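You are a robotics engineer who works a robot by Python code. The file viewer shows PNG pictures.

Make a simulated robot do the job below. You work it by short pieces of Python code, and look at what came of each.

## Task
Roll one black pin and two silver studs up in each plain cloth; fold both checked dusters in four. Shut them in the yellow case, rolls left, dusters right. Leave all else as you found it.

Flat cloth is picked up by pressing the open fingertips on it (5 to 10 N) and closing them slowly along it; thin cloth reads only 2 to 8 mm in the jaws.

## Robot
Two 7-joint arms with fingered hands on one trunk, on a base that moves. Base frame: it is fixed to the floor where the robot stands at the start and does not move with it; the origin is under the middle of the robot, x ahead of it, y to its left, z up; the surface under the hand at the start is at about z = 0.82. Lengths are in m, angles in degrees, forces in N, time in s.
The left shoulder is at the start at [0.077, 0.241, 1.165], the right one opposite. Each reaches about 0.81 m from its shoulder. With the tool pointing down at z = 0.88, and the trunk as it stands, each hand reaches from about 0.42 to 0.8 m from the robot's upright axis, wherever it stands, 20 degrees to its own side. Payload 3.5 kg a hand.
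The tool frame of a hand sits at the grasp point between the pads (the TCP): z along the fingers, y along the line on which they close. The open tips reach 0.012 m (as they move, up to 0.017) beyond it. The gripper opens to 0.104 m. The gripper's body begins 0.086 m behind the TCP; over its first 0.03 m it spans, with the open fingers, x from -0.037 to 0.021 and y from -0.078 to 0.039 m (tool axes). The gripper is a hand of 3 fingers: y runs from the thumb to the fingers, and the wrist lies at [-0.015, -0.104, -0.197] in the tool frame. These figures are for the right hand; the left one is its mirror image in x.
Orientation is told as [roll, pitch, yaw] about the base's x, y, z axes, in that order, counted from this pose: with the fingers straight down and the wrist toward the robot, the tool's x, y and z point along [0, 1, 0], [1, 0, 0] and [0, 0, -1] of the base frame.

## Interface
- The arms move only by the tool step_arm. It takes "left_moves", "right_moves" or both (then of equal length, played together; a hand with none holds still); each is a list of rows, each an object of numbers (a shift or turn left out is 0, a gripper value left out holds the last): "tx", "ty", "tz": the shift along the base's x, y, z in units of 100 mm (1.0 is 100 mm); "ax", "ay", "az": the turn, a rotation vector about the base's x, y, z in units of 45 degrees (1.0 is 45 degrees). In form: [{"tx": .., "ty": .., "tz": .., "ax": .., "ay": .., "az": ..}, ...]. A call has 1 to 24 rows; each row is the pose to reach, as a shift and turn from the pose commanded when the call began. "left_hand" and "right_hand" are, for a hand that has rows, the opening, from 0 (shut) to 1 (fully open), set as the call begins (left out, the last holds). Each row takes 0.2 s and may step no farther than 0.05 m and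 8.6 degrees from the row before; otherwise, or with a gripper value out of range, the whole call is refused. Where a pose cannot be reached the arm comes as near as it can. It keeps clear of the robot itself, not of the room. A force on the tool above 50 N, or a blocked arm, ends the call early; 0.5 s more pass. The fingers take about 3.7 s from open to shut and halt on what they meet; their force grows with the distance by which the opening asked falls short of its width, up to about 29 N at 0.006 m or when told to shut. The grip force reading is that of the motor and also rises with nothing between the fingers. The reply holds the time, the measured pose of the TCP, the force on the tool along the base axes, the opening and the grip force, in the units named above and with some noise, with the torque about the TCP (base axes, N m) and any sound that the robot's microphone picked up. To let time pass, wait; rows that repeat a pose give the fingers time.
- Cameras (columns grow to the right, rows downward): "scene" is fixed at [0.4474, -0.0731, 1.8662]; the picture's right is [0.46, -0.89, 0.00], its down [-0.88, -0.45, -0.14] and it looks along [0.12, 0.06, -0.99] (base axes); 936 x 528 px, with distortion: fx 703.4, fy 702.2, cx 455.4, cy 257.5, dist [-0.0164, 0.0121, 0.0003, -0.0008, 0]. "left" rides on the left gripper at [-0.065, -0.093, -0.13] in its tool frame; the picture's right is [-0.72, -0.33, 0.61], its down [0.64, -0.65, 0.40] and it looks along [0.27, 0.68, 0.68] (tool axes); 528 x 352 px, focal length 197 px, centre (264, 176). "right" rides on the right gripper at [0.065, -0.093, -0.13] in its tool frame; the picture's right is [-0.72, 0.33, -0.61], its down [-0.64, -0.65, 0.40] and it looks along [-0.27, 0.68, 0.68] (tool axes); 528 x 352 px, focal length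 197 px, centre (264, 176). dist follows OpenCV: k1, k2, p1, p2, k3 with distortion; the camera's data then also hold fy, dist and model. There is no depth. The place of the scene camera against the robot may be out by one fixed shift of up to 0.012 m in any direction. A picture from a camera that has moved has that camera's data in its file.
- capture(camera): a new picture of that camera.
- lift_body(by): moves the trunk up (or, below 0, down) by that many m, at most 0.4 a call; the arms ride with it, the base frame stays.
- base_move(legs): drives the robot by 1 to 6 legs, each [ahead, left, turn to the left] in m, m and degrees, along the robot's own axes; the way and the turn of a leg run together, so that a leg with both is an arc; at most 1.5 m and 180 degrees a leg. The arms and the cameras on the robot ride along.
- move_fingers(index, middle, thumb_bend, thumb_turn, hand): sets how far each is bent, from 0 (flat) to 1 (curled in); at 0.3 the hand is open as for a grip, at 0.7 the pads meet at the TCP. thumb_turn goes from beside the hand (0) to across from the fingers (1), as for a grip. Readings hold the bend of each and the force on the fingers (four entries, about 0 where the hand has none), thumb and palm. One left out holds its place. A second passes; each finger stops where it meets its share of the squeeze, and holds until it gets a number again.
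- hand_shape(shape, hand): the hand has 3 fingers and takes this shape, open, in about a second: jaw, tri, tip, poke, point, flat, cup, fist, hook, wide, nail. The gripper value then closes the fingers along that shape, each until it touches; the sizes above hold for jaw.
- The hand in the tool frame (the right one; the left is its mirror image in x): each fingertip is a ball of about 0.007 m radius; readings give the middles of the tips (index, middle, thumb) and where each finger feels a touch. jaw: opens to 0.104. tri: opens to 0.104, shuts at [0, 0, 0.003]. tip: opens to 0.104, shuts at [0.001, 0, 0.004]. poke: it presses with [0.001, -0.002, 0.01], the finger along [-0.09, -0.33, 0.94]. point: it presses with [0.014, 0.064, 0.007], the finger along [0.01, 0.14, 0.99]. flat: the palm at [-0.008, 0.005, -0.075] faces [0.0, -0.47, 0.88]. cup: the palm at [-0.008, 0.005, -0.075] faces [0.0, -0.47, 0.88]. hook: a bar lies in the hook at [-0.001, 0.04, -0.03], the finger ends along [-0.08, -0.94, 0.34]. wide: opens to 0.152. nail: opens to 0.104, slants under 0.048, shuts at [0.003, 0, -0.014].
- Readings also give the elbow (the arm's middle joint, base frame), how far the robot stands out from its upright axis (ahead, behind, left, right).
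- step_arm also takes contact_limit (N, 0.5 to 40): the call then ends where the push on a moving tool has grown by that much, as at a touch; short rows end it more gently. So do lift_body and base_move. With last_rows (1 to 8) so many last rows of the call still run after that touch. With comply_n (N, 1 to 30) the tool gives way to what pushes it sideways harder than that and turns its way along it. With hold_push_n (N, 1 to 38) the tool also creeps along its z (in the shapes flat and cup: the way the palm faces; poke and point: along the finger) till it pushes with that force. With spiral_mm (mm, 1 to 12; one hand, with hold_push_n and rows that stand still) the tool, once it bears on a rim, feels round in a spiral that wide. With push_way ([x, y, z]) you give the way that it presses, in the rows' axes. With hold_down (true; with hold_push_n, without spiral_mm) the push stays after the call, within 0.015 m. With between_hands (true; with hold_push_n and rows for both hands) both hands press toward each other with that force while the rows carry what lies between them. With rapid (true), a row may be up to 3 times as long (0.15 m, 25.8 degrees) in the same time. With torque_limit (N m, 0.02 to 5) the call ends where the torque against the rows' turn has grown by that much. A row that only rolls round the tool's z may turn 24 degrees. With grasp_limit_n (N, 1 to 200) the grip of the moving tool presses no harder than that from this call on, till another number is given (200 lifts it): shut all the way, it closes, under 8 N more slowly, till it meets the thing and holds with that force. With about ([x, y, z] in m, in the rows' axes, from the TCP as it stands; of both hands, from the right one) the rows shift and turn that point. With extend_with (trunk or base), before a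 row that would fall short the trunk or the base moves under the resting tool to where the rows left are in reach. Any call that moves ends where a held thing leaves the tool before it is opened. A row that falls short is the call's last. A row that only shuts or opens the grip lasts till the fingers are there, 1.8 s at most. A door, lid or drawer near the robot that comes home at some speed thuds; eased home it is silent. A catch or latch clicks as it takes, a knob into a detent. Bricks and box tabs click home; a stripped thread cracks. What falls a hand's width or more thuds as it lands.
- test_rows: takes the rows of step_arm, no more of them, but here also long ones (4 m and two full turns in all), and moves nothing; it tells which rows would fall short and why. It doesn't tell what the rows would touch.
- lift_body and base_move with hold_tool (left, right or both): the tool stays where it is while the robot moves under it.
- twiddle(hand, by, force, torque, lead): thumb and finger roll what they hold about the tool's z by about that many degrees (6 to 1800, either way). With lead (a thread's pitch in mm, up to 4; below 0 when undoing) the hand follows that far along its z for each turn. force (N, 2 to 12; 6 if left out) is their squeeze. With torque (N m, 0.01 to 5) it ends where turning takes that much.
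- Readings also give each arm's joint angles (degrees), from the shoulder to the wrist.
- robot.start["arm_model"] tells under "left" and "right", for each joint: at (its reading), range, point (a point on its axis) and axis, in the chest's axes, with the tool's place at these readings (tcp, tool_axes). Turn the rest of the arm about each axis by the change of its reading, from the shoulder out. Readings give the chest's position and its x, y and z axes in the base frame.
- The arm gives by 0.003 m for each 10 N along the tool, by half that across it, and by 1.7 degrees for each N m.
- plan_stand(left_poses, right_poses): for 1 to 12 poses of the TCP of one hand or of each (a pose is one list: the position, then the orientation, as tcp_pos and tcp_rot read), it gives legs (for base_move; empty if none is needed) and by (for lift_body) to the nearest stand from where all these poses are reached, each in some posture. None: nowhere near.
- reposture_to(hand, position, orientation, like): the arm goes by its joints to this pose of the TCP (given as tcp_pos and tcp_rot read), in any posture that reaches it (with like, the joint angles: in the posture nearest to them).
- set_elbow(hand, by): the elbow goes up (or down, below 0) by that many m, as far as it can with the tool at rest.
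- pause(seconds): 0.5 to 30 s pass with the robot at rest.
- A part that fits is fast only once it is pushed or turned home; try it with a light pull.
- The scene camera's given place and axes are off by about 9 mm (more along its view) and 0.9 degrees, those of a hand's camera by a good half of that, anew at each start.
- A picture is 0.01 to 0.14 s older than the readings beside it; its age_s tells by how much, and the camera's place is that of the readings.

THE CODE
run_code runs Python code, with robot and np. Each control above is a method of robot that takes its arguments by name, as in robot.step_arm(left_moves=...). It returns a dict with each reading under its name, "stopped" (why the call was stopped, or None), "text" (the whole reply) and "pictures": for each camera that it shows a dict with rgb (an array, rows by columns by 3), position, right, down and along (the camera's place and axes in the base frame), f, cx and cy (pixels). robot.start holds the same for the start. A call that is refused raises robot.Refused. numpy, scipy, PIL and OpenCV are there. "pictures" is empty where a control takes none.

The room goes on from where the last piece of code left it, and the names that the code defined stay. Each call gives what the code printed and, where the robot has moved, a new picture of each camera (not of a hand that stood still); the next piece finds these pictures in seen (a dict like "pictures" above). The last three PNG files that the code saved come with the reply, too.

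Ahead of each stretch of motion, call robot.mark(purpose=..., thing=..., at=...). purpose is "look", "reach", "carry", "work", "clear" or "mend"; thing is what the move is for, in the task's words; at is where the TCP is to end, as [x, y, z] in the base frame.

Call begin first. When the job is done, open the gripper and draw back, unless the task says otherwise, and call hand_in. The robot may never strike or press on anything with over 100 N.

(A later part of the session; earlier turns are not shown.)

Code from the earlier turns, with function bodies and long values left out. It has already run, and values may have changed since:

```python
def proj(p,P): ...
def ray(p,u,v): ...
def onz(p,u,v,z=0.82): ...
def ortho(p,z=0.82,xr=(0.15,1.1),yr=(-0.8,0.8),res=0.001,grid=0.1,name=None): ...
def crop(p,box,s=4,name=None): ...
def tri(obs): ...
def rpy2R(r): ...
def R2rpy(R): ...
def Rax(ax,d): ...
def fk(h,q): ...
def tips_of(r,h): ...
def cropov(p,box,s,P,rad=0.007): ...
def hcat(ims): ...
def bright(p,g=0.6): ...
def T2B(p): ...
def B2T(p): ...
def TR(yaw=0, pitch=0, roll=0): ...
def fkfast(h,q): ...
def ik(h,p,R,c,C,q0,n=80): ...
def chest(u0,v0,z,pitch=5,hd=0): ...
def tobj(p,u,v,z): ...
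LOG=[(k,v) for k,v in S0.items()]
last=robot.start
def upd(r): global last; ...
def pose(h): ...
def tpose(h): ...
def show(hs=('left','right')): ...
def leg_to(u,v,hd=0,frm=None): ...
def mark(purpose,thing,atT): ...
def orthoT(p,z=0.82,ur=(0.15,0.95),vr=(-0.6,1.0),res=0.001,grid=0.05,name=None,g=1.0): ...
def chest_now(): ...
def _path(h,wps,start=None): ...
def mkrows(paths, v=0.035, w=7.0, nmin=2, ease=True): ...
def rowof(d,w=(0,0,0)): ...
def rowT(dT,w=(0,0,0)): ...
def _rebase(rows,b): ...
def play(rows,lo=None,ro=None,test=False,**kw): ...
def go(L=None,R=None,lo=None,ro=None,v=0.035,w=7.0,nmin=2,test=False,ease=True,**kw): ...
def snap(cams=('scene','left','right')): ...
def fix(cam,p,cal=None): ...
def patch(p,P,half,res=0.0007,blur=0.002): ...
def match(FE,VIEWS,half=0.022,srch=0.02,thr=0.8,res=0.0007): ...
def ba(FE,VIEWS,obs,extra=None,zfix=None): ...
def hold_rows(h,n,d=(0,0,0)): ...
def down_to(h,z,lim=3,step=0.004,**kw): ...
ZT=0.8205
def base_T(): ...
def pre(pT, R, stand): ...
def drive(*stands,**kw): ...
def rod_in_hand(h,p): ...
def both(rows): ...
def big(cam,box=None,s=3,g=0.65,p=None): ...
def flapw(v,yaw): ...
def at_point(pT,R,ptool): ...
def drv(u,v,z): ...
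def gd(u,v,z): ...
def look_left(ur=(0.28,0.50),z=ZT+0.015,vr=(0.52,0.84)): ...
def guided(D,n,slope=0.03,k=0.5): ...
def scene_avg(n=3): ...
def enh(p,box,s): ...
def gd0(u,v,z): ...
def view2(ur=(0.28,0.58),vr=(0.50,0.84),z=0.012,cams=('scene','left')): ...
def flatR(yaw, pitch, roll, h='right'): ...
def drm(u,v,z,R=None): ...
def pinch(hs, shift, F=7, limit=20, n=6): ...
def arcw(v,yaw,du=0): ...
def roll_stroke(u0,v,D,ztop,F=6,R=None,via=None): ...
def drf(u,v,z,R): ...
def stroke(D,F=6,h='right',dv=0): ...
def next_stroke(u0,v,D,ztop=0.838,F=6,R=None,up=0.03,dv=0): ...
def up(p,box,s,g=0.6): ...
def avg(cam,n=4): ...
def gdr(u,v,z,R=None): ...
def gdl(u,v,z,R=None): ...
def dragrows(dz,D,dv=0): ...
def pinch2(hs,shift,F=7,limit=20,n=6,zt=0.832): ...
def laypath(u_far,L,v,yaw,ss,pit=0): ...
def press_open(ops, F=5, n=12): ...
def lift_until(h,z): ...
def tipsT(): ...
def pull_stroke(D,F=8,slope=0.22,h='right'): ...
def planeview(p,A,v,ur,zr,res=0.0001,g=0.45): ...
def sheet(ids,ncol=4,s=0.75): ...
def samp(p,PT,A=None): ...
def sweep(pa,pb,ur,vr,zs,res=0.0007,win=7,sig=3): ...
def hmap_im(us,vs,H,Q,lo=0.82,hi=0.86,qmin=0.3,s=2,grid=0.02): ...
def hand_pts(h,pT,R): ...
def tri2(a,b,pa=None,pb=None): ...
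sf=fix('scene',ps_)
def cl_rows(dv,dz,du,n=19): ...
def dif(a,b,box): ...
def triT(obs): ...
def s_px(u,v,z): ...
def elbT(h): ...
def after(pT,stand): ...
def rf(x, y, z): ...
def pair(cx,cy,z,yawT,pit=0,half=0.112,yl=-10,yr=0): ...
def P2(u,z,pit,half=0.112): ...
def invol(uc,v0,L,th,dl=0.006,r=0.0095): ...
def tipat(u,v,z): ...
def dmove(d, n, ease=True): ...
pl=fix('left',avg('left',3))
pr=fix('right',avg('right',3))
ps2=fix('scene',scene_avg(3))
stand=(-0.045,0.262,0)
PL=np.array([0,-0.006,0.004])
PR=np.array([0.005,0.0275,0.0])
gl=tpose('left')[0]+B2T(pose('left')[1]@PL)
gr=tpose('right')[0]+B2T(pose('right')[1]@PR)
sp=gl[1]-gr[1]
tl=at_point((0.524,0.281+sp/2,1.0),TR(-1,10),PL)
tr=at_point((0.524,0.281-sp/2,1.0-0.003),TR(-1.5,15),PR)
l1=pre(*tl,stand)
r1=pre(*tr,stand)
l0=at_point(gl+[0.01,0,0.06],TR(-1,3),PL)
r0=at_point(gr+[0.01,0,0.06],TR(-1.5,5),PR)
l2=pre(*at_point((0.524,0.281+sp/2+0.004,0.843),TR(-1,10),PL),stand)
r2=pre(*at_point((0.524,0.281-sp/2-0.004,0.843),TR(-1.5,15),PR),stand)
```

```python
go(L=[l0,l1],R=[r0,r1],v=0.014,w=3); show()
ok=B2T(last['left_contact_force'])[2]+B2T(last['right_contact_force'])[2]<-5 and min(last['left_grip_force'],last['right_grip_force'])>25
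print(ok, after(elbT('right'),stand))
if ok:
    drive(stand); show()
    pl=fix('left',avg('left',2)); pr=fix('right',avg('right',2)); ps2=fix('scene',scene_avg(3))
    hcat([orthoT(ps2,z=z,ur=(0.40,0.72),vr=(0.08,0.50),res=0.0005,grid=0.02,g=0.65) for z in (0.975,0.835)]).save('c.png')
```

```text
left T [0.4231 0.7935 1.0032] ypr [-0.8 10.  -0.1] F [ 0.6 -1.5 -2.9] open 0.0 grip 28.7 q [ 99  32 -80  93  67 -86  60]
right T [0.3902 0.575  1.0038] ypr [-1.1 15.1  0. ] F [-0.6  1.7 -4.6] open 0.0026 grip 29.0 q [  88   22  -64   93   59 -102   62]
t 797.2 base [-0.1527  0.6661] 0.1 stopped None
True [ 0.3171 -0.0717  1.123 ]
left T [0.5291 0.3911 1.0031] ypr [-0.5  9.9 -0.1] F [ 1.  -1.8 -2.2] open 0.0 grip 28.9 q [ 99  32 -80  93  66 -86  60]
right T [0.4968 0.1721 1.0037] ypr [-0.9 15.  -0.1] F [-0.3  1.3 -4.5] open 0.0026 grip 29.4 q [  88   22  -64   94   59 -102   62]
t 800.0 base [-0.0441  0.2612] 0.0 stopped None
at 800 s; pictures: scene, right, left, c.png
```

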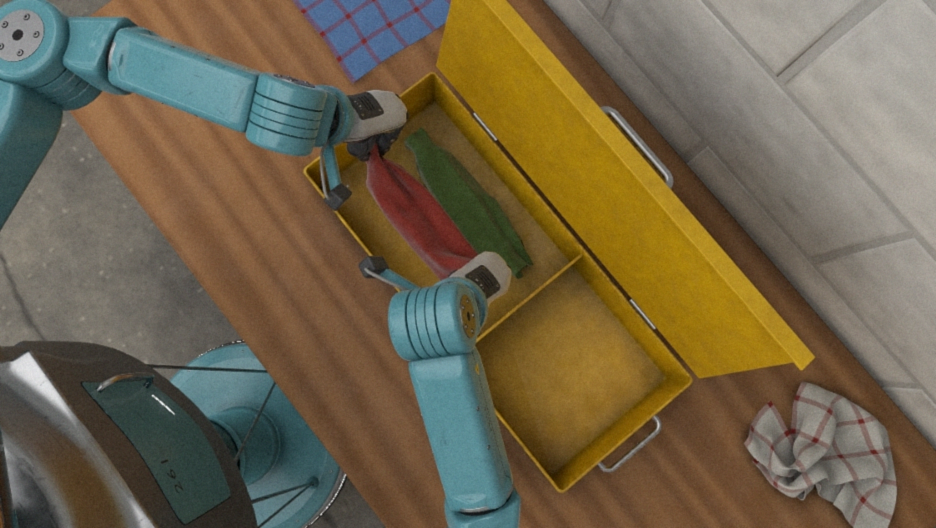

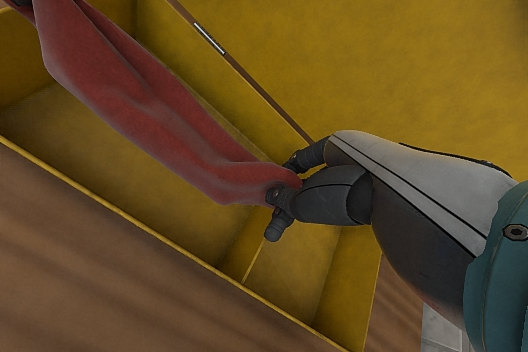

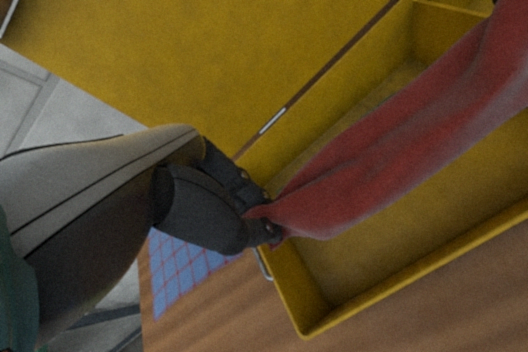

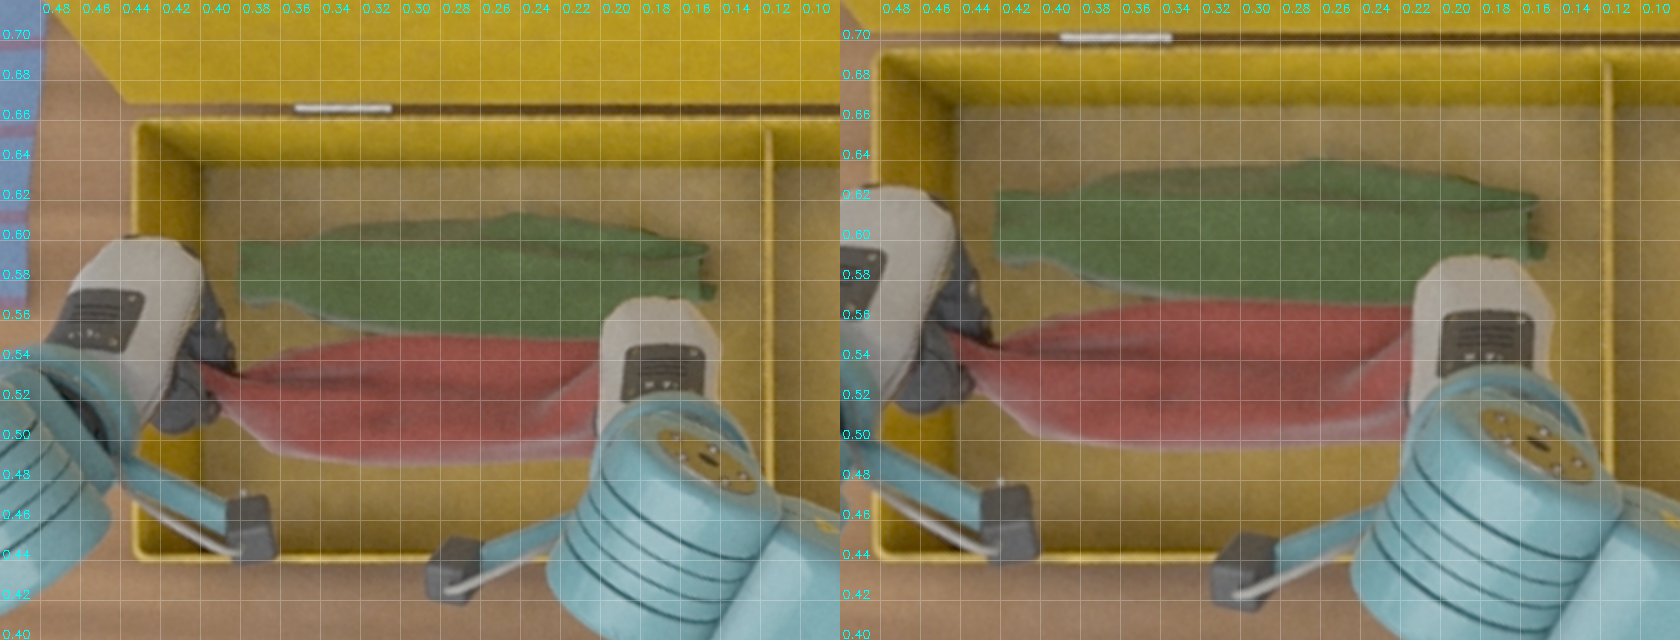

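```python
play(dmove({'left':np.array([0.0,-0.002,-0.125]),'right':np.array([0.0,-0.002,-0.125])},12)); show()
play(dmove({'left':np.array([0.0,0.005,-0.031]),'right':np.array([0.0,-0.005,-0.028])},7),contact_limit=9); show()
print(B2T(tips_of(last,'right')).round(4)); print(B2T(tips_of(last,'left')).round(4))
```

```text
left T [0.5285 0.3882 0.8785] ypr [-0.6  9.9 -0.1] F [ 0.3 -2.3 -2.3] open 0.0 grip 29.5 q [ 86  31 -86  92  55 -74  64]
right T [0.4959 0.1702 0.879 ] ypr [-1.  15.  -0.1] F [-0.3  1.4 -4.3] open 0.0026 grip 28.6 q [ 75  24 -70  93  48 -90  62]
t 803.7 base [-0.044   0.2607] 0.0 stopped None
left T [0.5282 0.3947 0.8491] ypr [-0.5  9.9 -0.1] F [0.6 0.1 3.4] open 0.0 grip 28.7 q [ 83  32 -87  90  52 -71  64]
right T [0.4955 0.1651 0.8525] ypr [-1.  14.8  0. ] F [ 0.2  1.1 -0.1] open 0.0025 grip 28.7 q [ 72  25 -71  92  46 -87  62]
t 806.0 base [-0.044   0.2607] 0.0 stopped None
[[0.5282 0.1707 0.8399]
 [0.4845 0.1549 0.8587]
 [0.5167 0.1672 0.8519]]
[[0.5293 0.3877 0.8445]
 [0.5306 0.4051 0.8436]
 [0.5126 0.3961 0.8483]]
at 806 s; pictures: scene, right, left
```

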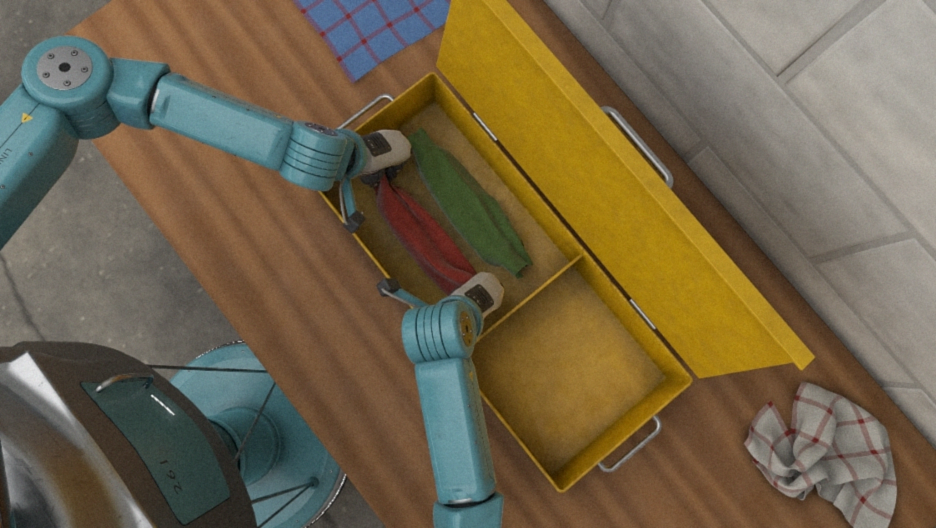

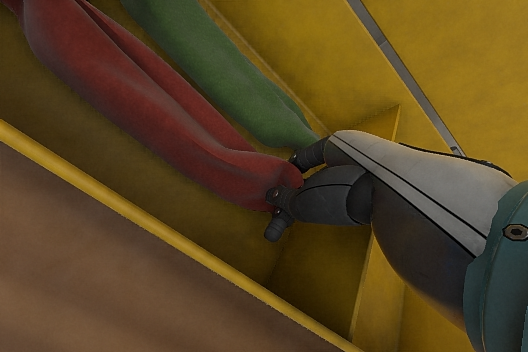

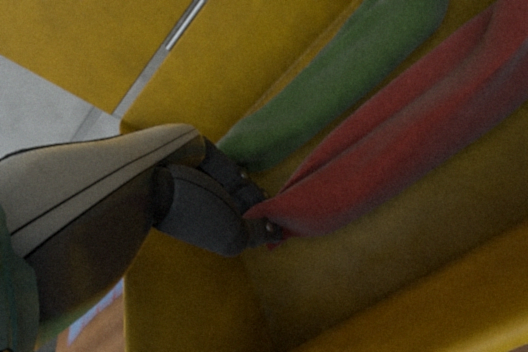

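```python
mark('clear','red roll',(0.50,0.165,0.99))
play({'left':[rowT((0,0,0.001))]*6,'right':[rowT((0.002*min(i+1,4),0,0.001)) for i in range(6)]},lo=0.036,ro=0.046); show(); print(B2T(tips_of(last,'right')).round(4))
play(dmove({'left':np.array([0.0,0.004,0.05]),'right':np.array([0.004,-0.004,0.05])},5)); show()
pl=fix('left',avg('left',2)); pr=fix('right',avg('right',2))
hcat([up(pl,(0,0,528,352),1.8,0.55),up(pr,(0,0,528,352),1.8,0.55)]).save('b.png')
```

```text
left T [0.5281 0.3942 0.8487] ypr [-0.6  9.9 -0.1] F [ 1.2 -0.8  2. ] open 0.0365 grip 0.0 q [ 83  32 -87  90  52 -71  64]
right T [0.5034 0.1649 0.852 ] ypr [-1.  14.8  0. ] F [-0.3 -0.  -0.1] open 0.0465 grip 0.2 q [ 72  24 -71  90  46 -86  61]
t 807.6 base [-0.044   0.2607] 0.0 stopped None
[[0.5318 0.1702 0.8404]
 [0.5317 0.1539 0.84  ]
 [0.4725 0.1649 0.8571]]
left T [0.5279 0.3978 0.8988] ypr [-0.6  9.9 -0.1] F [ 1.1 -1.3  1.4] open 0.0365 grip 0.0 q [ 88  33 -86  94  57 -76  63]
right T [0.5081 0.161  0.902 ] ypr [-1.  14.8  0. ] F [-0.3 -0.1 -0.8] open 0.046 grip 0.1 q [ 78  24 -69  91  51 -90  60]
t 809.0 base [-0.044   0.2607] 0.0 stopped None
at 809 s; pictures: scene, right, left, b.png
```

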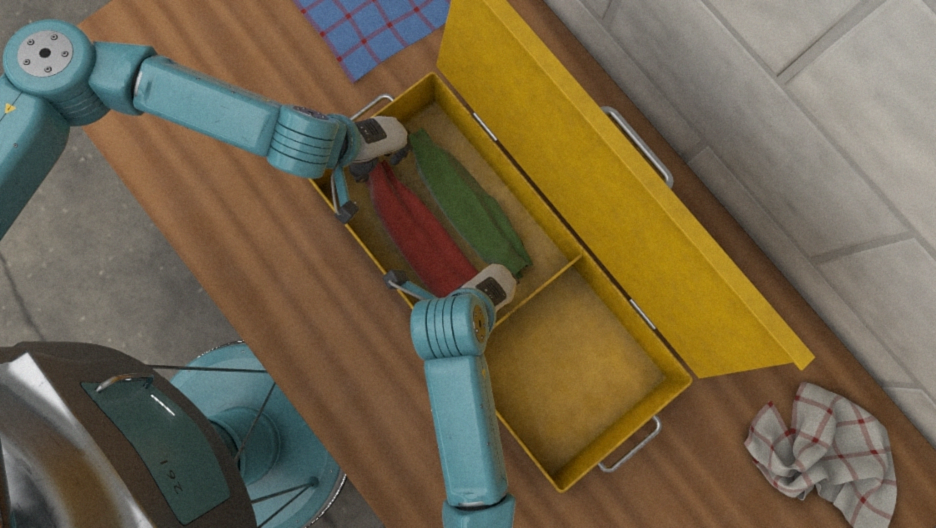

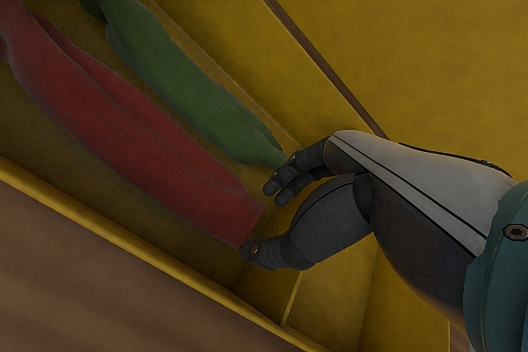

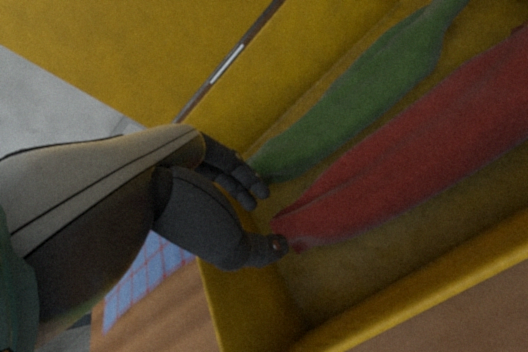

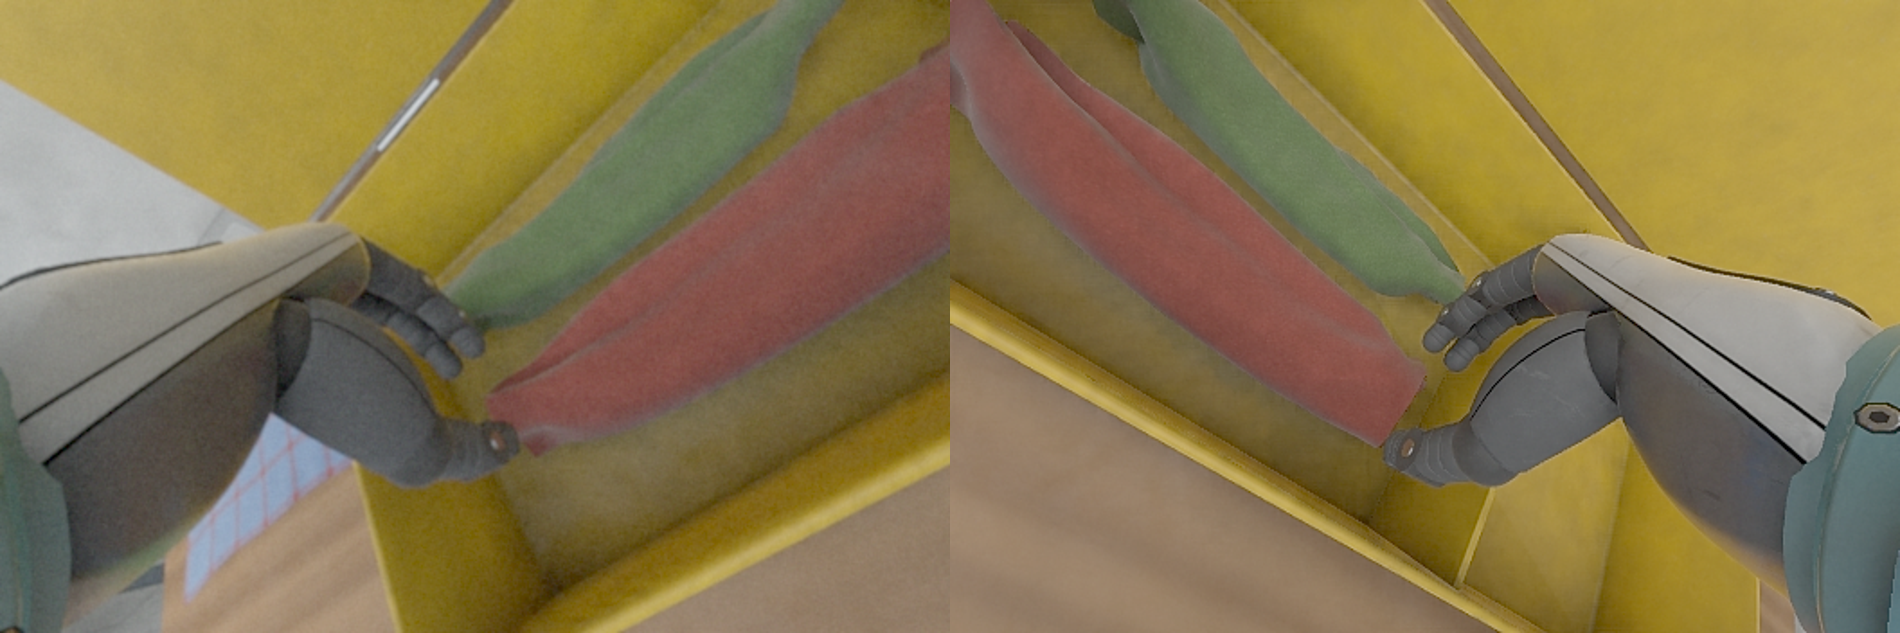

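```python
print(len(LOG))
cands=[]
for i,(c,p) in enumerate(LOG):
    if c=='scene': continue
    P=T2B(np.array([[0.585,0.552,ZT],[0.895,0.552,ZT],[0.585,0.85,ZT],[0.895,0.85,ZT],[0.74,0.70,ZT]]))
    uv=proj(p,P); ins=((uv[:,0]>0)&(uv[:,0]<528)&(uv[:,1]>0)&(uv[:,1]<352)).sum()
    pos=B2T(p['position']); el=np.degrees(np.arctan2(pos[2]-ZT,np.hypot(pos[0]-0.74,pos[1]-0.70)))
    if ins>=4: cands.append((round(el),i,c,ins,pos.round(2).tolist()))
cands.sort(reverse=True); print(cands[:25])
```

```text
991
[(52, 5, 'left', np.int64(5), [0.29, 0.75, 1.4]), (51, 174, 'left', np.int64(5), [0.39, 0.8, 1.26]), (51, 173, 'left', np.int64(5), [0.39, 0.8, 1.26]), (50, 176, 'right', np.int64(5), [0.39, 0.58, 1.27]), (50, 175, 'right', np.int64(5), [0.39, 0.58, 1.27]), (46, 2, 'left', np.int64(5), [0.38, 0.26, 1.4]), (40, 4, 'right', np.int64(5), [0.18, 0.48, 1.32]), (39, 135, 'right', np.int64(5), [0.39, 0.64, 1.1]), (39, 134, 'right', np.int64(5), [0.39, 0.64, 1.1]), (39, 127, 'right', np.int64(5), [0.39, 0.64, 1.1]), (39, 126, 'right', np.int64(5), [0.39, 0.64, 1.1]), (38, 133, 'left', np.int64(5), [0.39, 0.73, 1.09]), (38, 132, 'left', np.int64(5), [0.39, 0.73, 1.09]), (38, 125, 'left', np.int64(5), [0.39, 0.73, 1.09]), (38, 124, 'left', np.int64(5), [0.39, 0.73, 1.09]), (36, 689, 'right', np.int64(5), [0.21, 0.64, 1.21]), (36, 688, 'right', np.int64(5), [0.21, 0.64, 1.21]), (35, 984, 'left', np.int64(5), [0.46, 0.33, 1.15]), (35, 983, 'left', np.int64(5), [0.46, 0.33, 1.15]), (35, 693, 'left', np.int64(5), [0.2, 0.76, 1.21]), (35, 692, 'left', np.int64(5), [0.2, 0.76, 1.21]), (35, 691, 'left', np.int64(5), [0.2, 0.76, 1.21]), (35, 690, 'left', np.int64(5), [0.2, 0.76, 1.21]), (33, 217, 'left', np.int64(5), [0.44, 0.73, 1.02]), (32, 664, 'left', np.int64(4), [0.48, 0.33, 1.11])]
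at 809 s; pictures: none, as the robot has not moved
```

```python
ims=[]
for i in (135,133,984):
    c,p=LOG[i]; ims.append(orthoT(fix(c,p),z=ZT+0.003,ur=(0.55,0.93),vr=(0.50,0.90),res=0.00063,grid=0.02,g=0.65))
hcat(ims).save('c.png')
ims=[]
for i in (174,176):
    c,p=LOG[i]; ims.append(orthoT(fix(c,p),z=ZT+0.003,ur=(0.55,0.93),vr=(0.50,0.90),res=0.00063,grid=0.02,g=0.65))
ims.append(orthoT(fix('scene',scene_avg(3)),z=ZT+0.003,ur=(0.55,0.93),vr=(0.50,0.90),res=0.00063,grid=0.02,g=0.65))
hcat(ims).save('b.png')
```

```text
at 809 s; pictures: c.png, b.png
```

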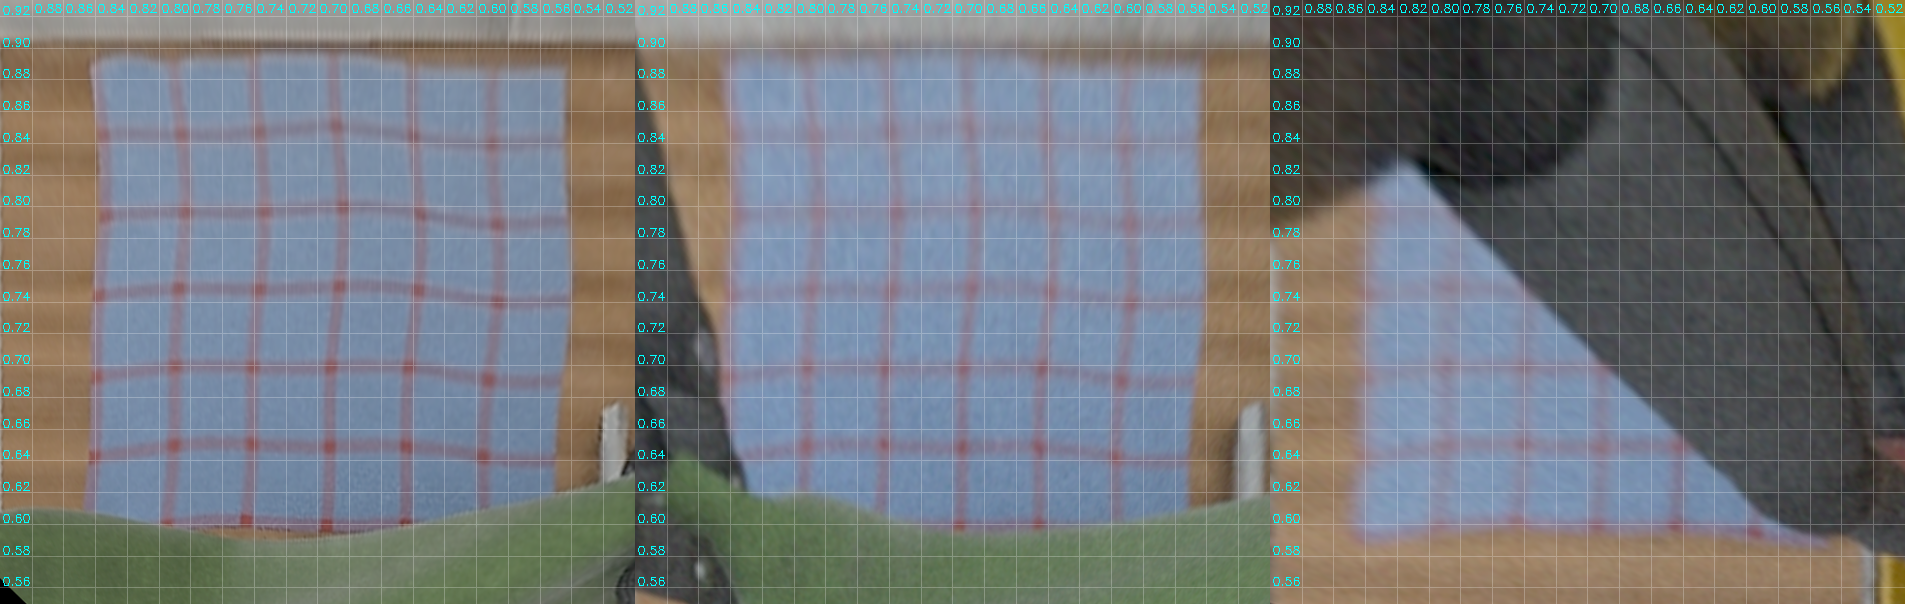

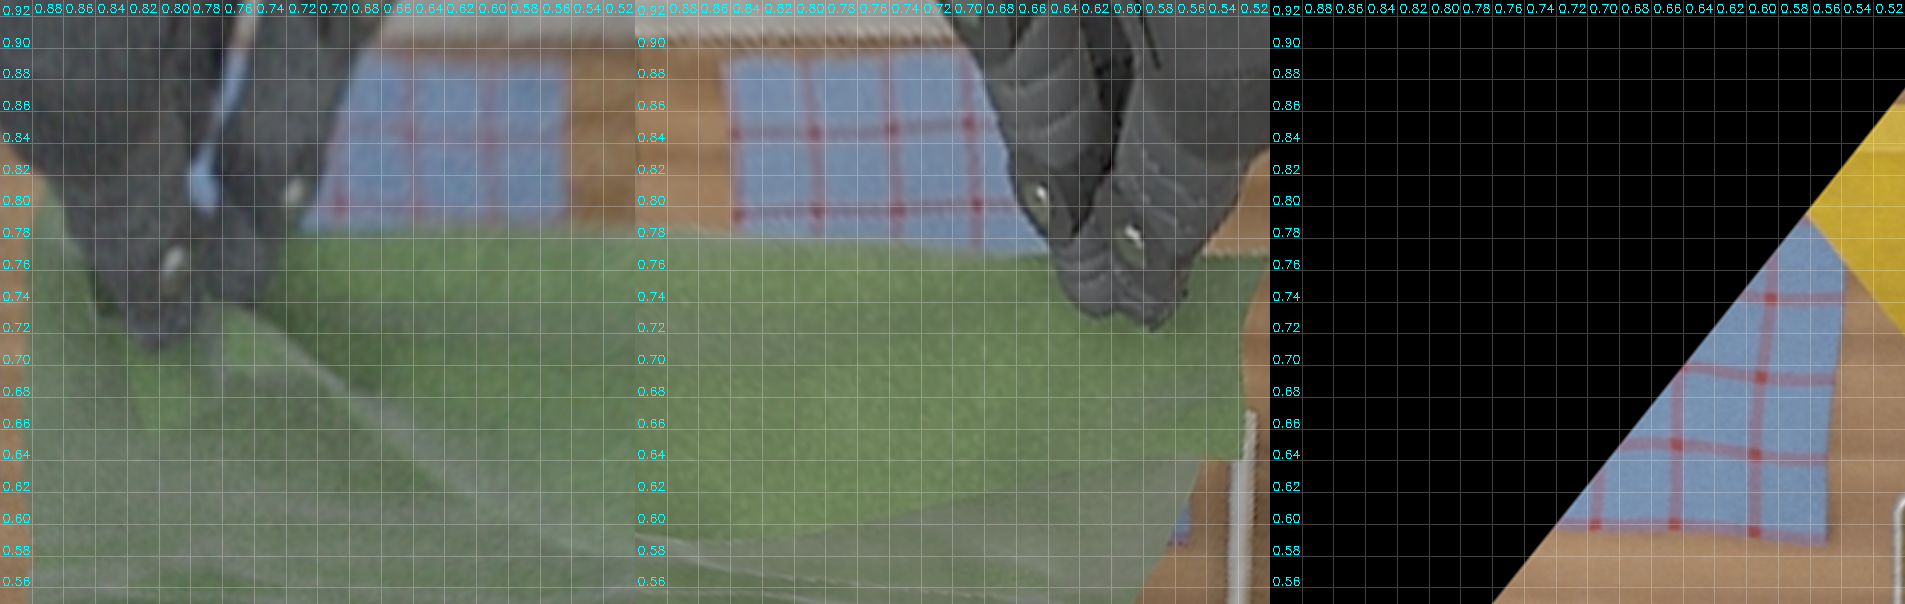

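```python
print({k:v for k,v in last.items() if 'stands' in k or 'chest' in k or 'out' in k})
for u0 in (0.0,0.03,0.06):
    st=(u0,0.69,0)
    L=[pre((0.70,0.818,0.93),TR(0),st),pre((0.742,0.818,0.832),TR(0),st)]
    R=[pre((0.70,0.565,0.93),TR(0),st),pre((0.738,0.565,0.832),TR(0),st)]
    print(u0); t=go(L=L,R=R,test=True); print(t[600:1500])
```

```text
{"left joints allow a turn about the tool's z of": [100.0, -100.0], "right joints allow a turn about the tool's z of": [90.0, -110.0], 'stands out': [0.64, 0.24, 0.45, 0.41], 'chest position': [0.1157, 0.2331, 1.1719], 'chest axes': [[0.9042, -0.3974, -0.1565], [0.4024, 0.9155, 0.0], [0.1433, -0.0629, 0.9877]]}
0.0
9 rows: left hand would fall short: row 9 (row 9: the arm is stretched; short by 0.006 m and 0.0 degrees; the last pose is in reach with the trunk moved by -0.1 m; with extend_with the robot looks for a place from which the rows are in reach)
left fingertips at the last pose, as now bent (base frame): [[0.816, 0.06, 0.828], [0.823, 0.076, 0.828], [0.772, 0.086, 0.829]]
right fingertips at the last pose, as now bent (base frame): [[0.72, -0.161, 0.828], [0.713, -0.177, 0.828], [0.661, -0.142, 0.829]]

0.03
9 rows: every row is in reach
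left fingertips at the last pose, as now bent (base frame): [[0.789, 0.072, 0.828], [0.796, 0.088, 0.828], [0.745, 0.098, 0.829]]
right fingertips at the last pose, as now bent (base frame): [[0.692, -0.149, 0.828], [0.685, -0.165, 0.828], [0.634, -0.13, 0.829]]

0.06
8 rows: every row is in reach
left fingertips at the last pose, as now bent (base frame): [[0.761, 0.084, 0.828], [0.768, 0.1, 0.828], [0.717, 0.11, 0.829]]
right fingertips at the last pose, as now bent (base frame): [[0.665, -0.137, 0.828], [0.658, -0.153, 0.828], [0.607, -0.118, 0.829]]
at 809 s; pictures: scene
```

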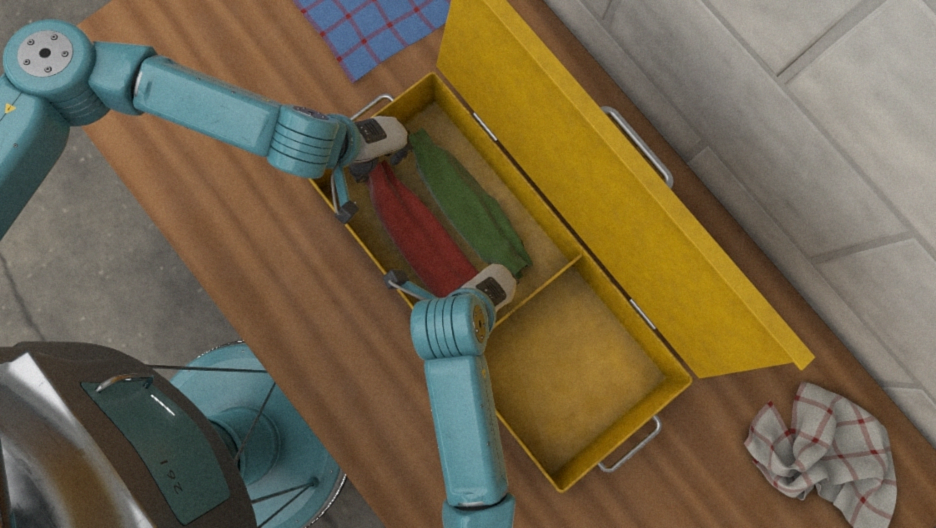

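```python
ids=[i for i in range(len(LOG)-110,len(LOG)) if LOG[i][0]=='right']
for i in ids:
    print(i,B2T(LOG[i][1]['position']).round(3),end='; ')
```

```text
883 [0.217 0.648 1.038]; 884 [0.217 0.648 1.038]; 889 [0.358 0.639 0.968]; 890 [0.358 0.639 0.968]; 891 [0.358 0.639 0.968]; 904 [0.377 0.636 0.967]; 905 [0.377 0.636 0.967]; 906 [0.377 0.636 0.967]; 915 [0.434 0.631 1.007]; 916 [0.434 0.631 1.007]; 917 [0.434 0.631 1.007]; 923 [0.434 0.631 1.007]; 925 [0.257 0.745 0.882]; 931 [0.257 0.745 0.882]; 932 [0.257 0.745 0.882]; 933 [0.257 0.745 0.882]; 937 [0.174 0.754 0.856]; 938 [0.174 0.754 0.856]; 942 [0.147 0.747 0.96 ]; 943 [0.147 0.747 0.96 ]; 947 [0.247 0.748 0.936]; 948 [0.247 0.748 0.936]; 960 [0.231 0.639 1.012]; 961 [0.231 0.639 1.012]; 962 [0.231 0.639 1.012]; 967 [0.232 0.64  0.968]; 968 [0.232 0.64  0.968]; 969 [0.232 0.64  0.968]; 970 [0.232 0.64  0.968]; 974 [0.228 0.644 0.992]; 975 [0.228 0.644 0.992]; 976 [0.228 0.644 0.992]; 980 [0.221 0.647 1.019]; 981 [0.221 0.647 1.019]; 982 [0.221 0.647 1.019]; 985 [0.442 0.236 1.154]; 986 [0.442 0.236 1.154]; 989 [0.453 0.226 1.052]; 990 [0.453 0.226 1.052];
at 809 s; pictures: none, as the robot has not moved
```

```python
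p=fix('right',LOG[942][1])
up(p,(0,120,200,340),4,0.5).save('b.png')
for x,y in [(75,282),(90,289),(101,284)]: print('foot',B2T(onz(p,x,y,0.0)).round(3))
for x,y in [(45,160),(80,182),(107,197)]:
    o,d=ray(p,x,y); oT,dT=B2T(o),B2T(d); print('dir',np.degrees(np.arctan2(dT[1],dT[0])).round(1),oT.round(3))
q=fix('right',LOG[937][1])
for x,y in [(0,258),(40,272),(30,350)]:
    o,d=ray(q,x,y); oT,dT=B2T(o),B2T(d); print('dir2',np.degrees(np.arctan2(dT[1],dT[0])).round(1),oT.round(3))
for x,y in [(225,342),(345,478),(325,520)]:
    for z in (0.05,0.2): P=B2T(onz(sf,x,y,z)); print(z,P.round(3),np.hypot(P[0]+0.044,P[1]-0.261).round(3))
```

```text
foot [0.238 0.899 0.   ]
foot [0.237 0.847 0.   ]
foot [0.26 0.83 0.  ]
dir 54.0 [0.147 0.751 0.96 ]
dir 45.8 [0.147 0.751 0.96 ]
dir 36.3 [0.147 0.751 0.96 ]
dir2 46.9 [0.173 0.758 0.856]
dir2 39.9 [0.173 0.758 0.856]
dir2 39.8 [0.173 0.758 0.856]
0.05 [0.012 0.52  0.05 ] 0.265
0.2 [0.047 0.486 0.2  ] 0.243
0.05 [0.046 0.057 0.05 ] 0.224
0.2 [0.079 0.061 0.2  ] 0.235
0.05 [-0.054  0.007  0.05 ] 0.254
0.2 [-0.014  0.016  0.2  ] 0.247
at 809 s; pictures: b.png
```

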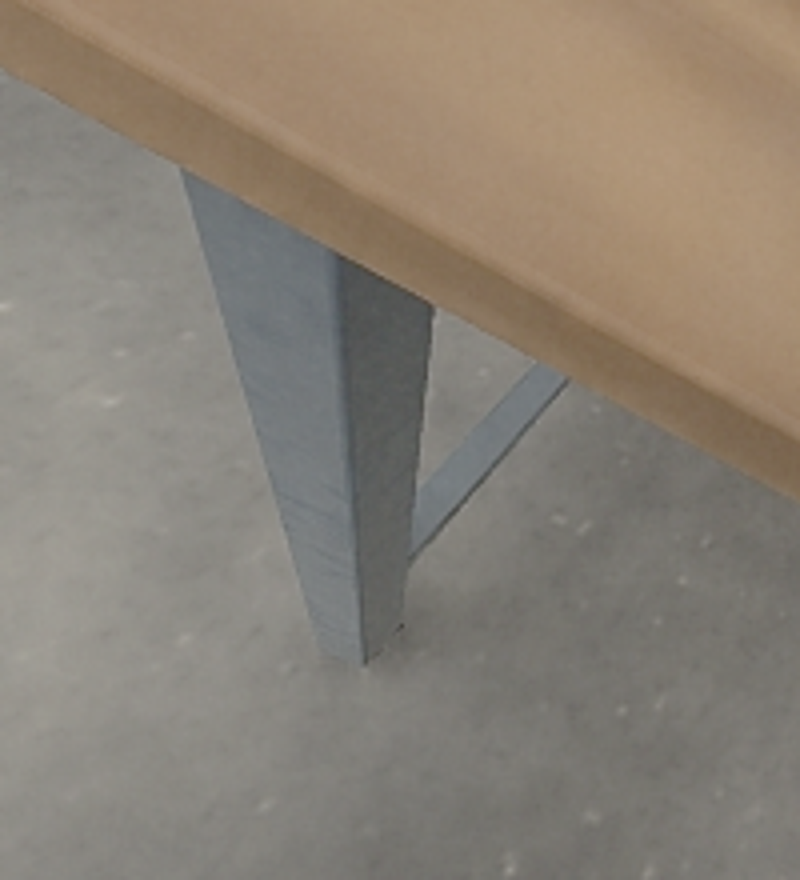

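```python
def tst(L,R,st):
    t=go(L=[pre(*x,st) for x in L] if L else None,R=[pre(*x,st) for x in R] if R else None,test=True); return t
st=(0.02,0.675,0)
cu=0.74; cv=0.6915; half=0.1265
def pr2(u,z,pit,yl=-4,yr=4): return ((u+0.002,cv+half,z),TR(yl,pit)),((u-0.002,cv-half,z),TR(yr,pit))
seq=[pr2(0.70,0.93,0),pr2(0.74,0.828,0),pr2(0.725,0.90,-5),pr2(0.66,0.995,-10),pr2(0.60,0.975,-15),pr2(0.455,0.84,-15)]
tst([s[0] for s in seq[:2]],[s[1] for s in seq[:2]],st)
tst([s[0] for s in seq],[s[1] for s in seq],st)
# second fold with opposed hands
for st2 in [(0.02,0.675,0),(-0.05,0.69,0)]:
  for far in ('left','right'):
    ul,ur=(0.57,0.47) if far=='left' else (0.47,0.57)
    print(st2,far)
    tst([((ul,0.78,0.95),TR(-45)),((ul,0.69,0.90),TR(-90)),((ul,0.69,0.832),TR(-90)),((ul,0.69,1.10),TR(-90))],[((ur,0.60,0.95),TR(45)),((ur,0.69,0.90),TR(90)),((ur,0.69,0.832),TR(90)),((ur,0.69,1.10),TR(90))],st2)
```

```text
9 rows: every row is in reach
left fingertips at the last pose, as now bent (base frame): [[0.803, 0.08, 0.824], [0.811, 0.095, 0.824], [0.761, 0.109, 0.825]]
right fingertips at the last pose, as now bent (base frame): [[0.708, -0.137, 0.824], [0.702, -0.153, 0.824], [0.648, -0.122, 0.825]]
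22 rows: every row is in reach
left fingertips at the last pose, as now bent (base frame): [[0.542, 0.195, 0.842], [0.55, 0.21, 0.842], [0.501, 0.223, 0.83]]
right fingertips at the last pose, as now bent (base frame): [[0.447, -0.023, 0.843], [0.441, -0.039, 0.843], [0.389, -0.008, 0.829]]
(0.02, 0.675, 0) left
35 rows: every row is in reach
left fingertips at the last pose, as now bent (base frame): [[0.559, 0.029, 1.096], [0.575, 0.022, 1.096], [0.585, 0.073, 1.097]]
right fingertips at the last pose, as now bent (base frame): [[0.489, 0.119, 1.096], [0.505, 0.112, 1.096], [0.47, 0.061, 1.097]]
(0.02, 0.675, 0) right
35 rows: every row is in reach
left fingertips at the last pose, as now bent (base frame): [[0.468, 0.069, 1.096], [0.483, 0.062, 1.096], [0.493, 0.113, 1.097]]
right fingertips at the last pose, as now bent (base frame): [[0.58, 0.079, 1.096], [0.596, 0.072, 1.096], [0.562, 0.021, 1.097]]
(-0.05, 0.69, 0) left
35 rows: left hand would fall short: row 12, 13, 14, 18 (row 12: the arm is stretched; short by 0.034 m and 0.0 degrees; no clear posture reaches the last pose from here; it does with the base 0.1 m ahead and 0.0 to the left; it does with the tool turned by [-6.0, -14.0, 0.0] degrees about the base axes; with extend_with the robot looks for a place from which the rows are in reach)
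left fingertips at the last pose, as now bent (base frame): [[0.617, -0.013, 1.096], [0.633, -0.02, 1.096], [0.643, 0.031, 1.097]]
right fingertips at the last pose, as now bent (base frame): [[0.547, 0.077, 1.096], [0.563, 
(-0.05, 0.69, 0) right
35 rows: right hand would fall short: row 12, 13, 14, 18 (row 12: the arm is stretched; short by 0.034 m and 0.0 degrees; no clear posture reaches the last pose from here; it does with the base 0.1 m ahead and 0.0 to the left; it does with the tool turned by [-6.0, -14.0, 0.0] degrees about the base axes; with extend_with the robot looks for a place from which the rows are in reach)
left fingertips at the last pose, as now bent (base frame): [[0.526, 0.027, 1.096], [0.541, 0.02, 1.096], [0.551, 0.071, 1.097]]
right fingertips at the last pose, as now bent (base frame): [[0.639, 0.037, 1.096], [0.654, 0
at 809 s; pictures: scene
```

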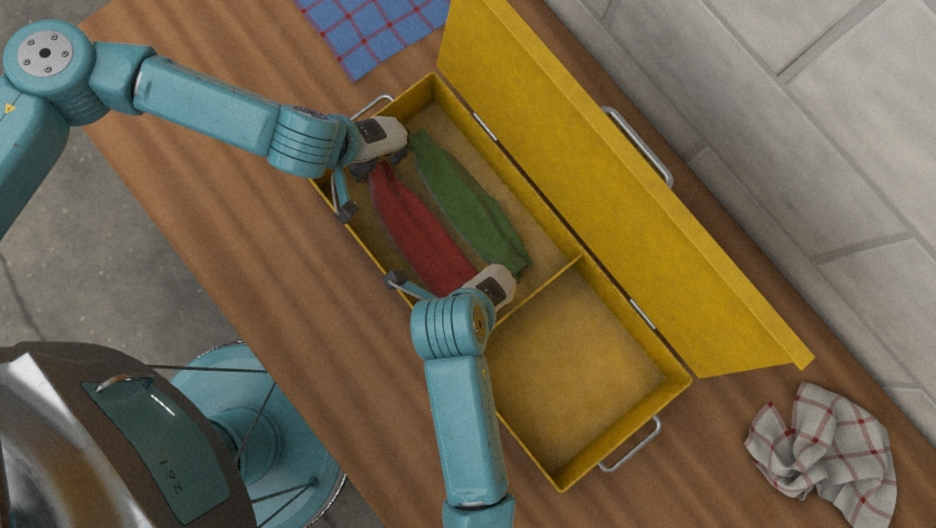

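```python
mark('reach','blue checked duster',(0.738,0.565,0.84))
a,b=pr2(0.585,0.98,0)
l1,r1=pre(*a,st),pre(*b,st); print(l1[0],r1[0])
cl,cr=tpose('left')[0],tpose('right')[0]
go(L=[(cl+[0,0,0.05],TR(-1,8)),l1],R=[(cr+[0,0,0.05],TR(0,12)),r1],lo=0.036,ro=0.036,v=0.03)
ps3=fix('scene',scene_avg(2))
drive(st); show()
a,b=pr2(0.72,0.90,0); a2,b2=pr2(0.74,0.862,0)
go(L=[a,a2],R=[b,b2],v=0.03); show(); print(elbT('left'),elbT('right'))
pl=fix('left',avg('left',3)); pr=fix('right',avg('right',3)); ps2=fix('scene',scene_avg(3))
hcat([orthoT(p,z=ZT+0.003,ur=(0.55,0.93),vr=(0.50,0.90),res=0.00063,grid=0.02,g=0.65) for p in (pl,pr,ps2)]).save('c.png')
orthoT(ps2,z=0.835,ur=(0.40,0.72),vr=(0.08,0.50),res=0.0005,grid=0.02,g=0.65).save('b.png')
```

```text
[0.523  0.4037 0.98  ] [0.519  0.1507 0.98  ]
left T [0.5854 0.8212 0.9802] ypr [-3.6 -0.2  0. ] F [ 0.6 -0.8  1.3] open 0.0365 grip 0.1 q [ 93  39 -81 106  54 -79  64]
right T [0.5827 0.5679 0.9792] ypr [ 4.3  0.2 -0.1] F [-0.5  0.1 -0.6] open 0.034 grip 0.1 q [ 81  30 -66 105  46 -90  60]
t 813.9 base [0.0202 0.6735] 0.3 stopped None
left T [0.7421 0.8171 0.8619] ypr [-4.2  0.1 -0. ] F [ 1.1 -1.6  1.7] open 0.0365 grip 0.1 q [ 85  12 -82  43  57 -51  34]
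right T [0.7379 0.5638 0.8626] ypr [4.2 0.1 0. ] F [-0.4  0.2 -0.6] open 0.0341 grip 0.0 q [ 80   8 -67  43  43 -57  33]
t 817.0 base [0.0203 0.674 ] 0.3 stopped None
[0.387 0.953 1.099] [0.385 0.418 1.078]
at 817 s; pictures: scene, right, left, c.png, b.png
```

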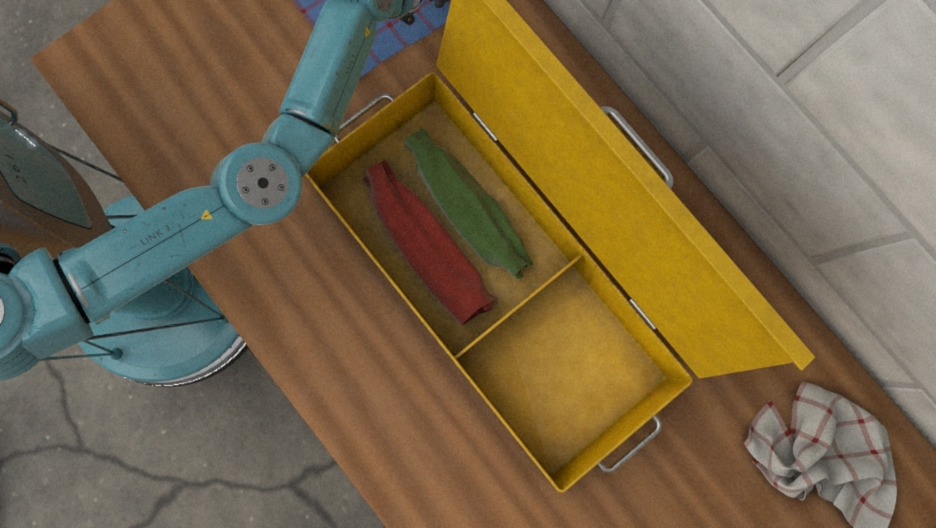

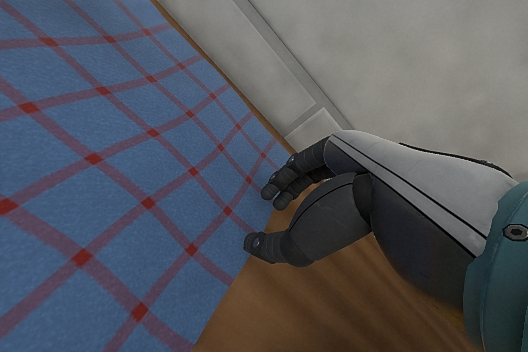

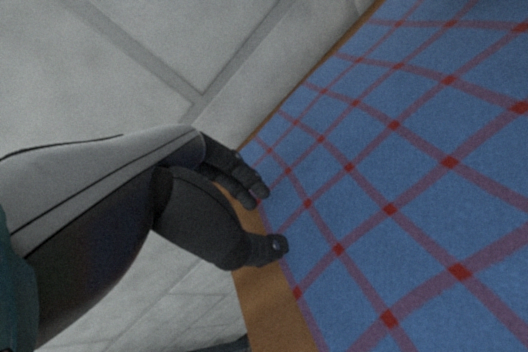

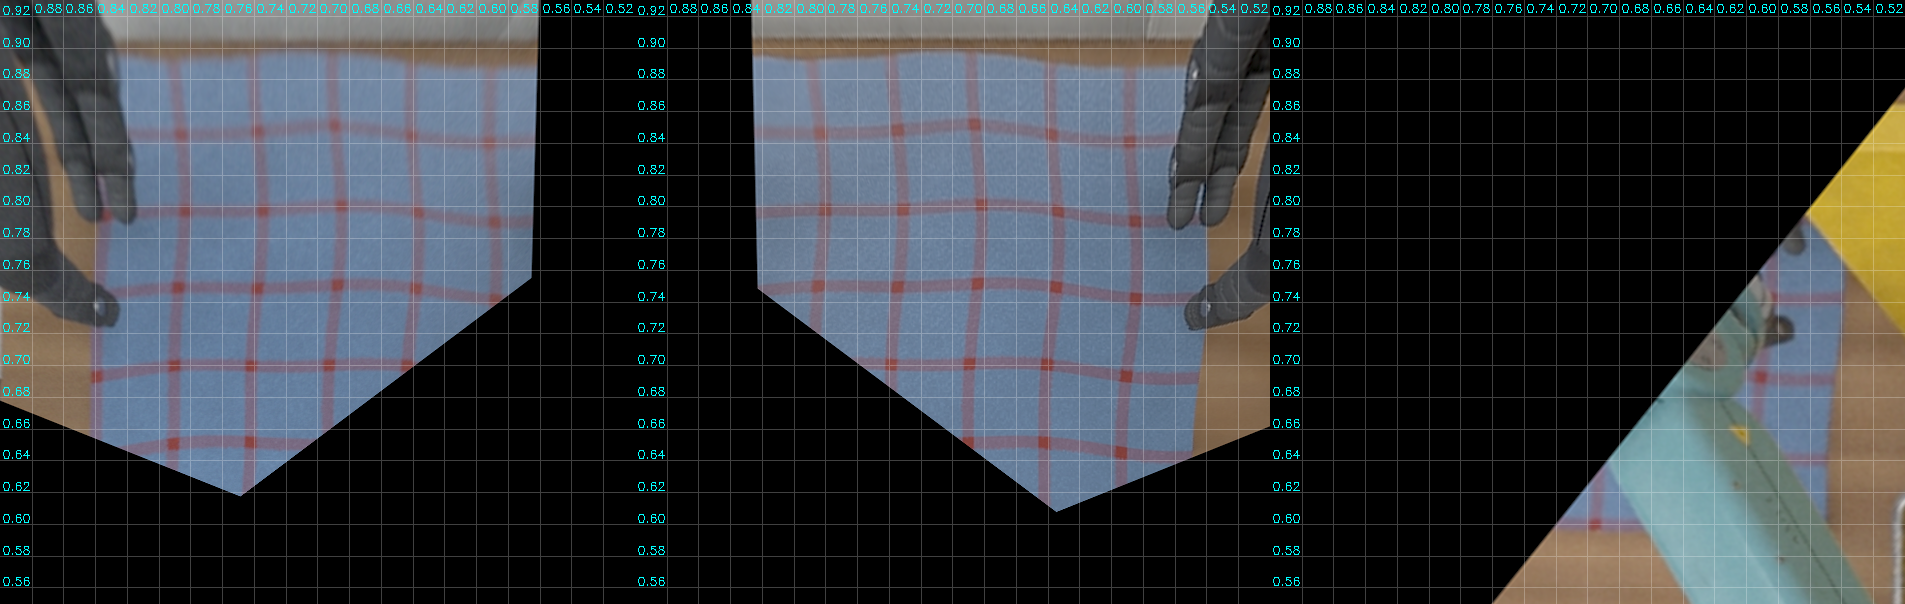

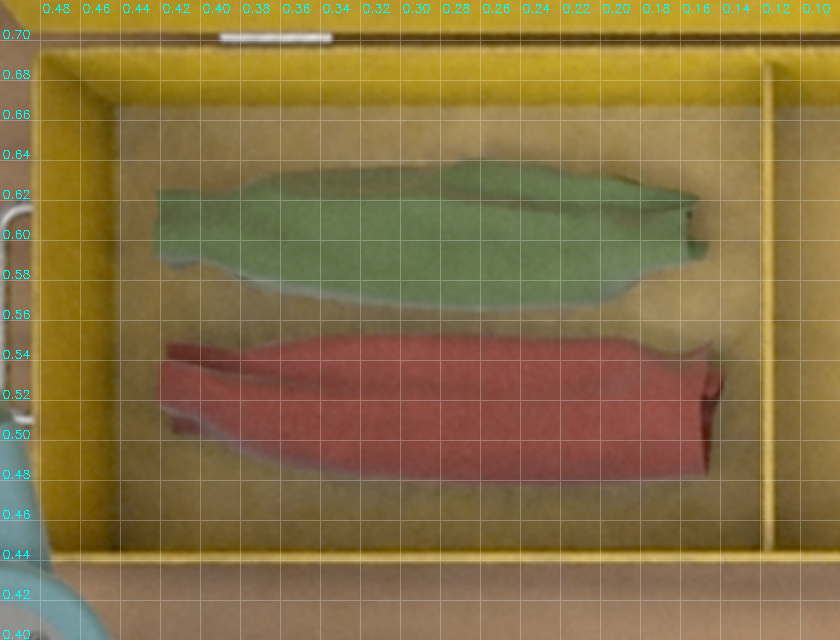

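```python
cl,cr=tpose('left')[0],tpose('right')[0]
play(dmove({'left':np.array([0.7425,0.818,0.84])-cl,'right':np.array([0.7385,0.565,0.84])-cr},3),lo=0.036,ro=0.036)
pinch2(['left','right'],{'left':(0,0,0),'right':(0,0,0)},F=7.5,limit=20)
print(B2T(tips_of(last,'left')).round(4),B2T(tips_of(last,'right')).round(4))
pl=fix('left',avg('left',2)); pr=fix('right',avg('right',2))
hcat([up(pl,(0,0,528,352),1.8,0.6),up(pr,(0,0,528,352),1.8,0.6)]).save('b.png')
```

```text
left T [0.7422 0.8177 0.8324] ypr [-4.1 -0.1 -0.1] F [-0.3 -0.3  7.8] open 0.0365 grip 0.0 q [ 82  10 -81  36  57 -47  31]
right T [0.7392 0.5656 0.8324] ypr [ 4.2  0.  -0.1] F [-1.8 -0.3  7.7] open 0.0358 grip 0.1 q [ 78   5 -67  36  42 -52  31]
t 819.8 base [0.0203 0.674 ] 0.3 stopped None
left T [0.743  0.8175 0.8329] ypr [-4.1 -0.1 -0.1] F [ 0.2 -1.3  7.5] open 0.0 grip 19.8 q [ 82   9 -81  36  57 -47  31]
right T [0.739  0.5664 0.8329] ypr [ 3.8 -0.3  0. ] F [-0.6  0.5  8.1] open 0.0 grip 20.3 q [ 77   6 -67  37  42 -52  32]
t 823.5 base [0.0203 0.674 ] 0.3 stopped None
[[0.7459 0.8109 0.8287]
 [0.7452 0.8275 0.829 ]
 [0.7322 0.8183 0.8292]] [[0.7431 0.5713 0.8293]
 [0.7436 0.556  0.829 ]
 [0.7288 0.5646 0.8295]]
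at 824 s; pictures: scene, right, left, b.png
```

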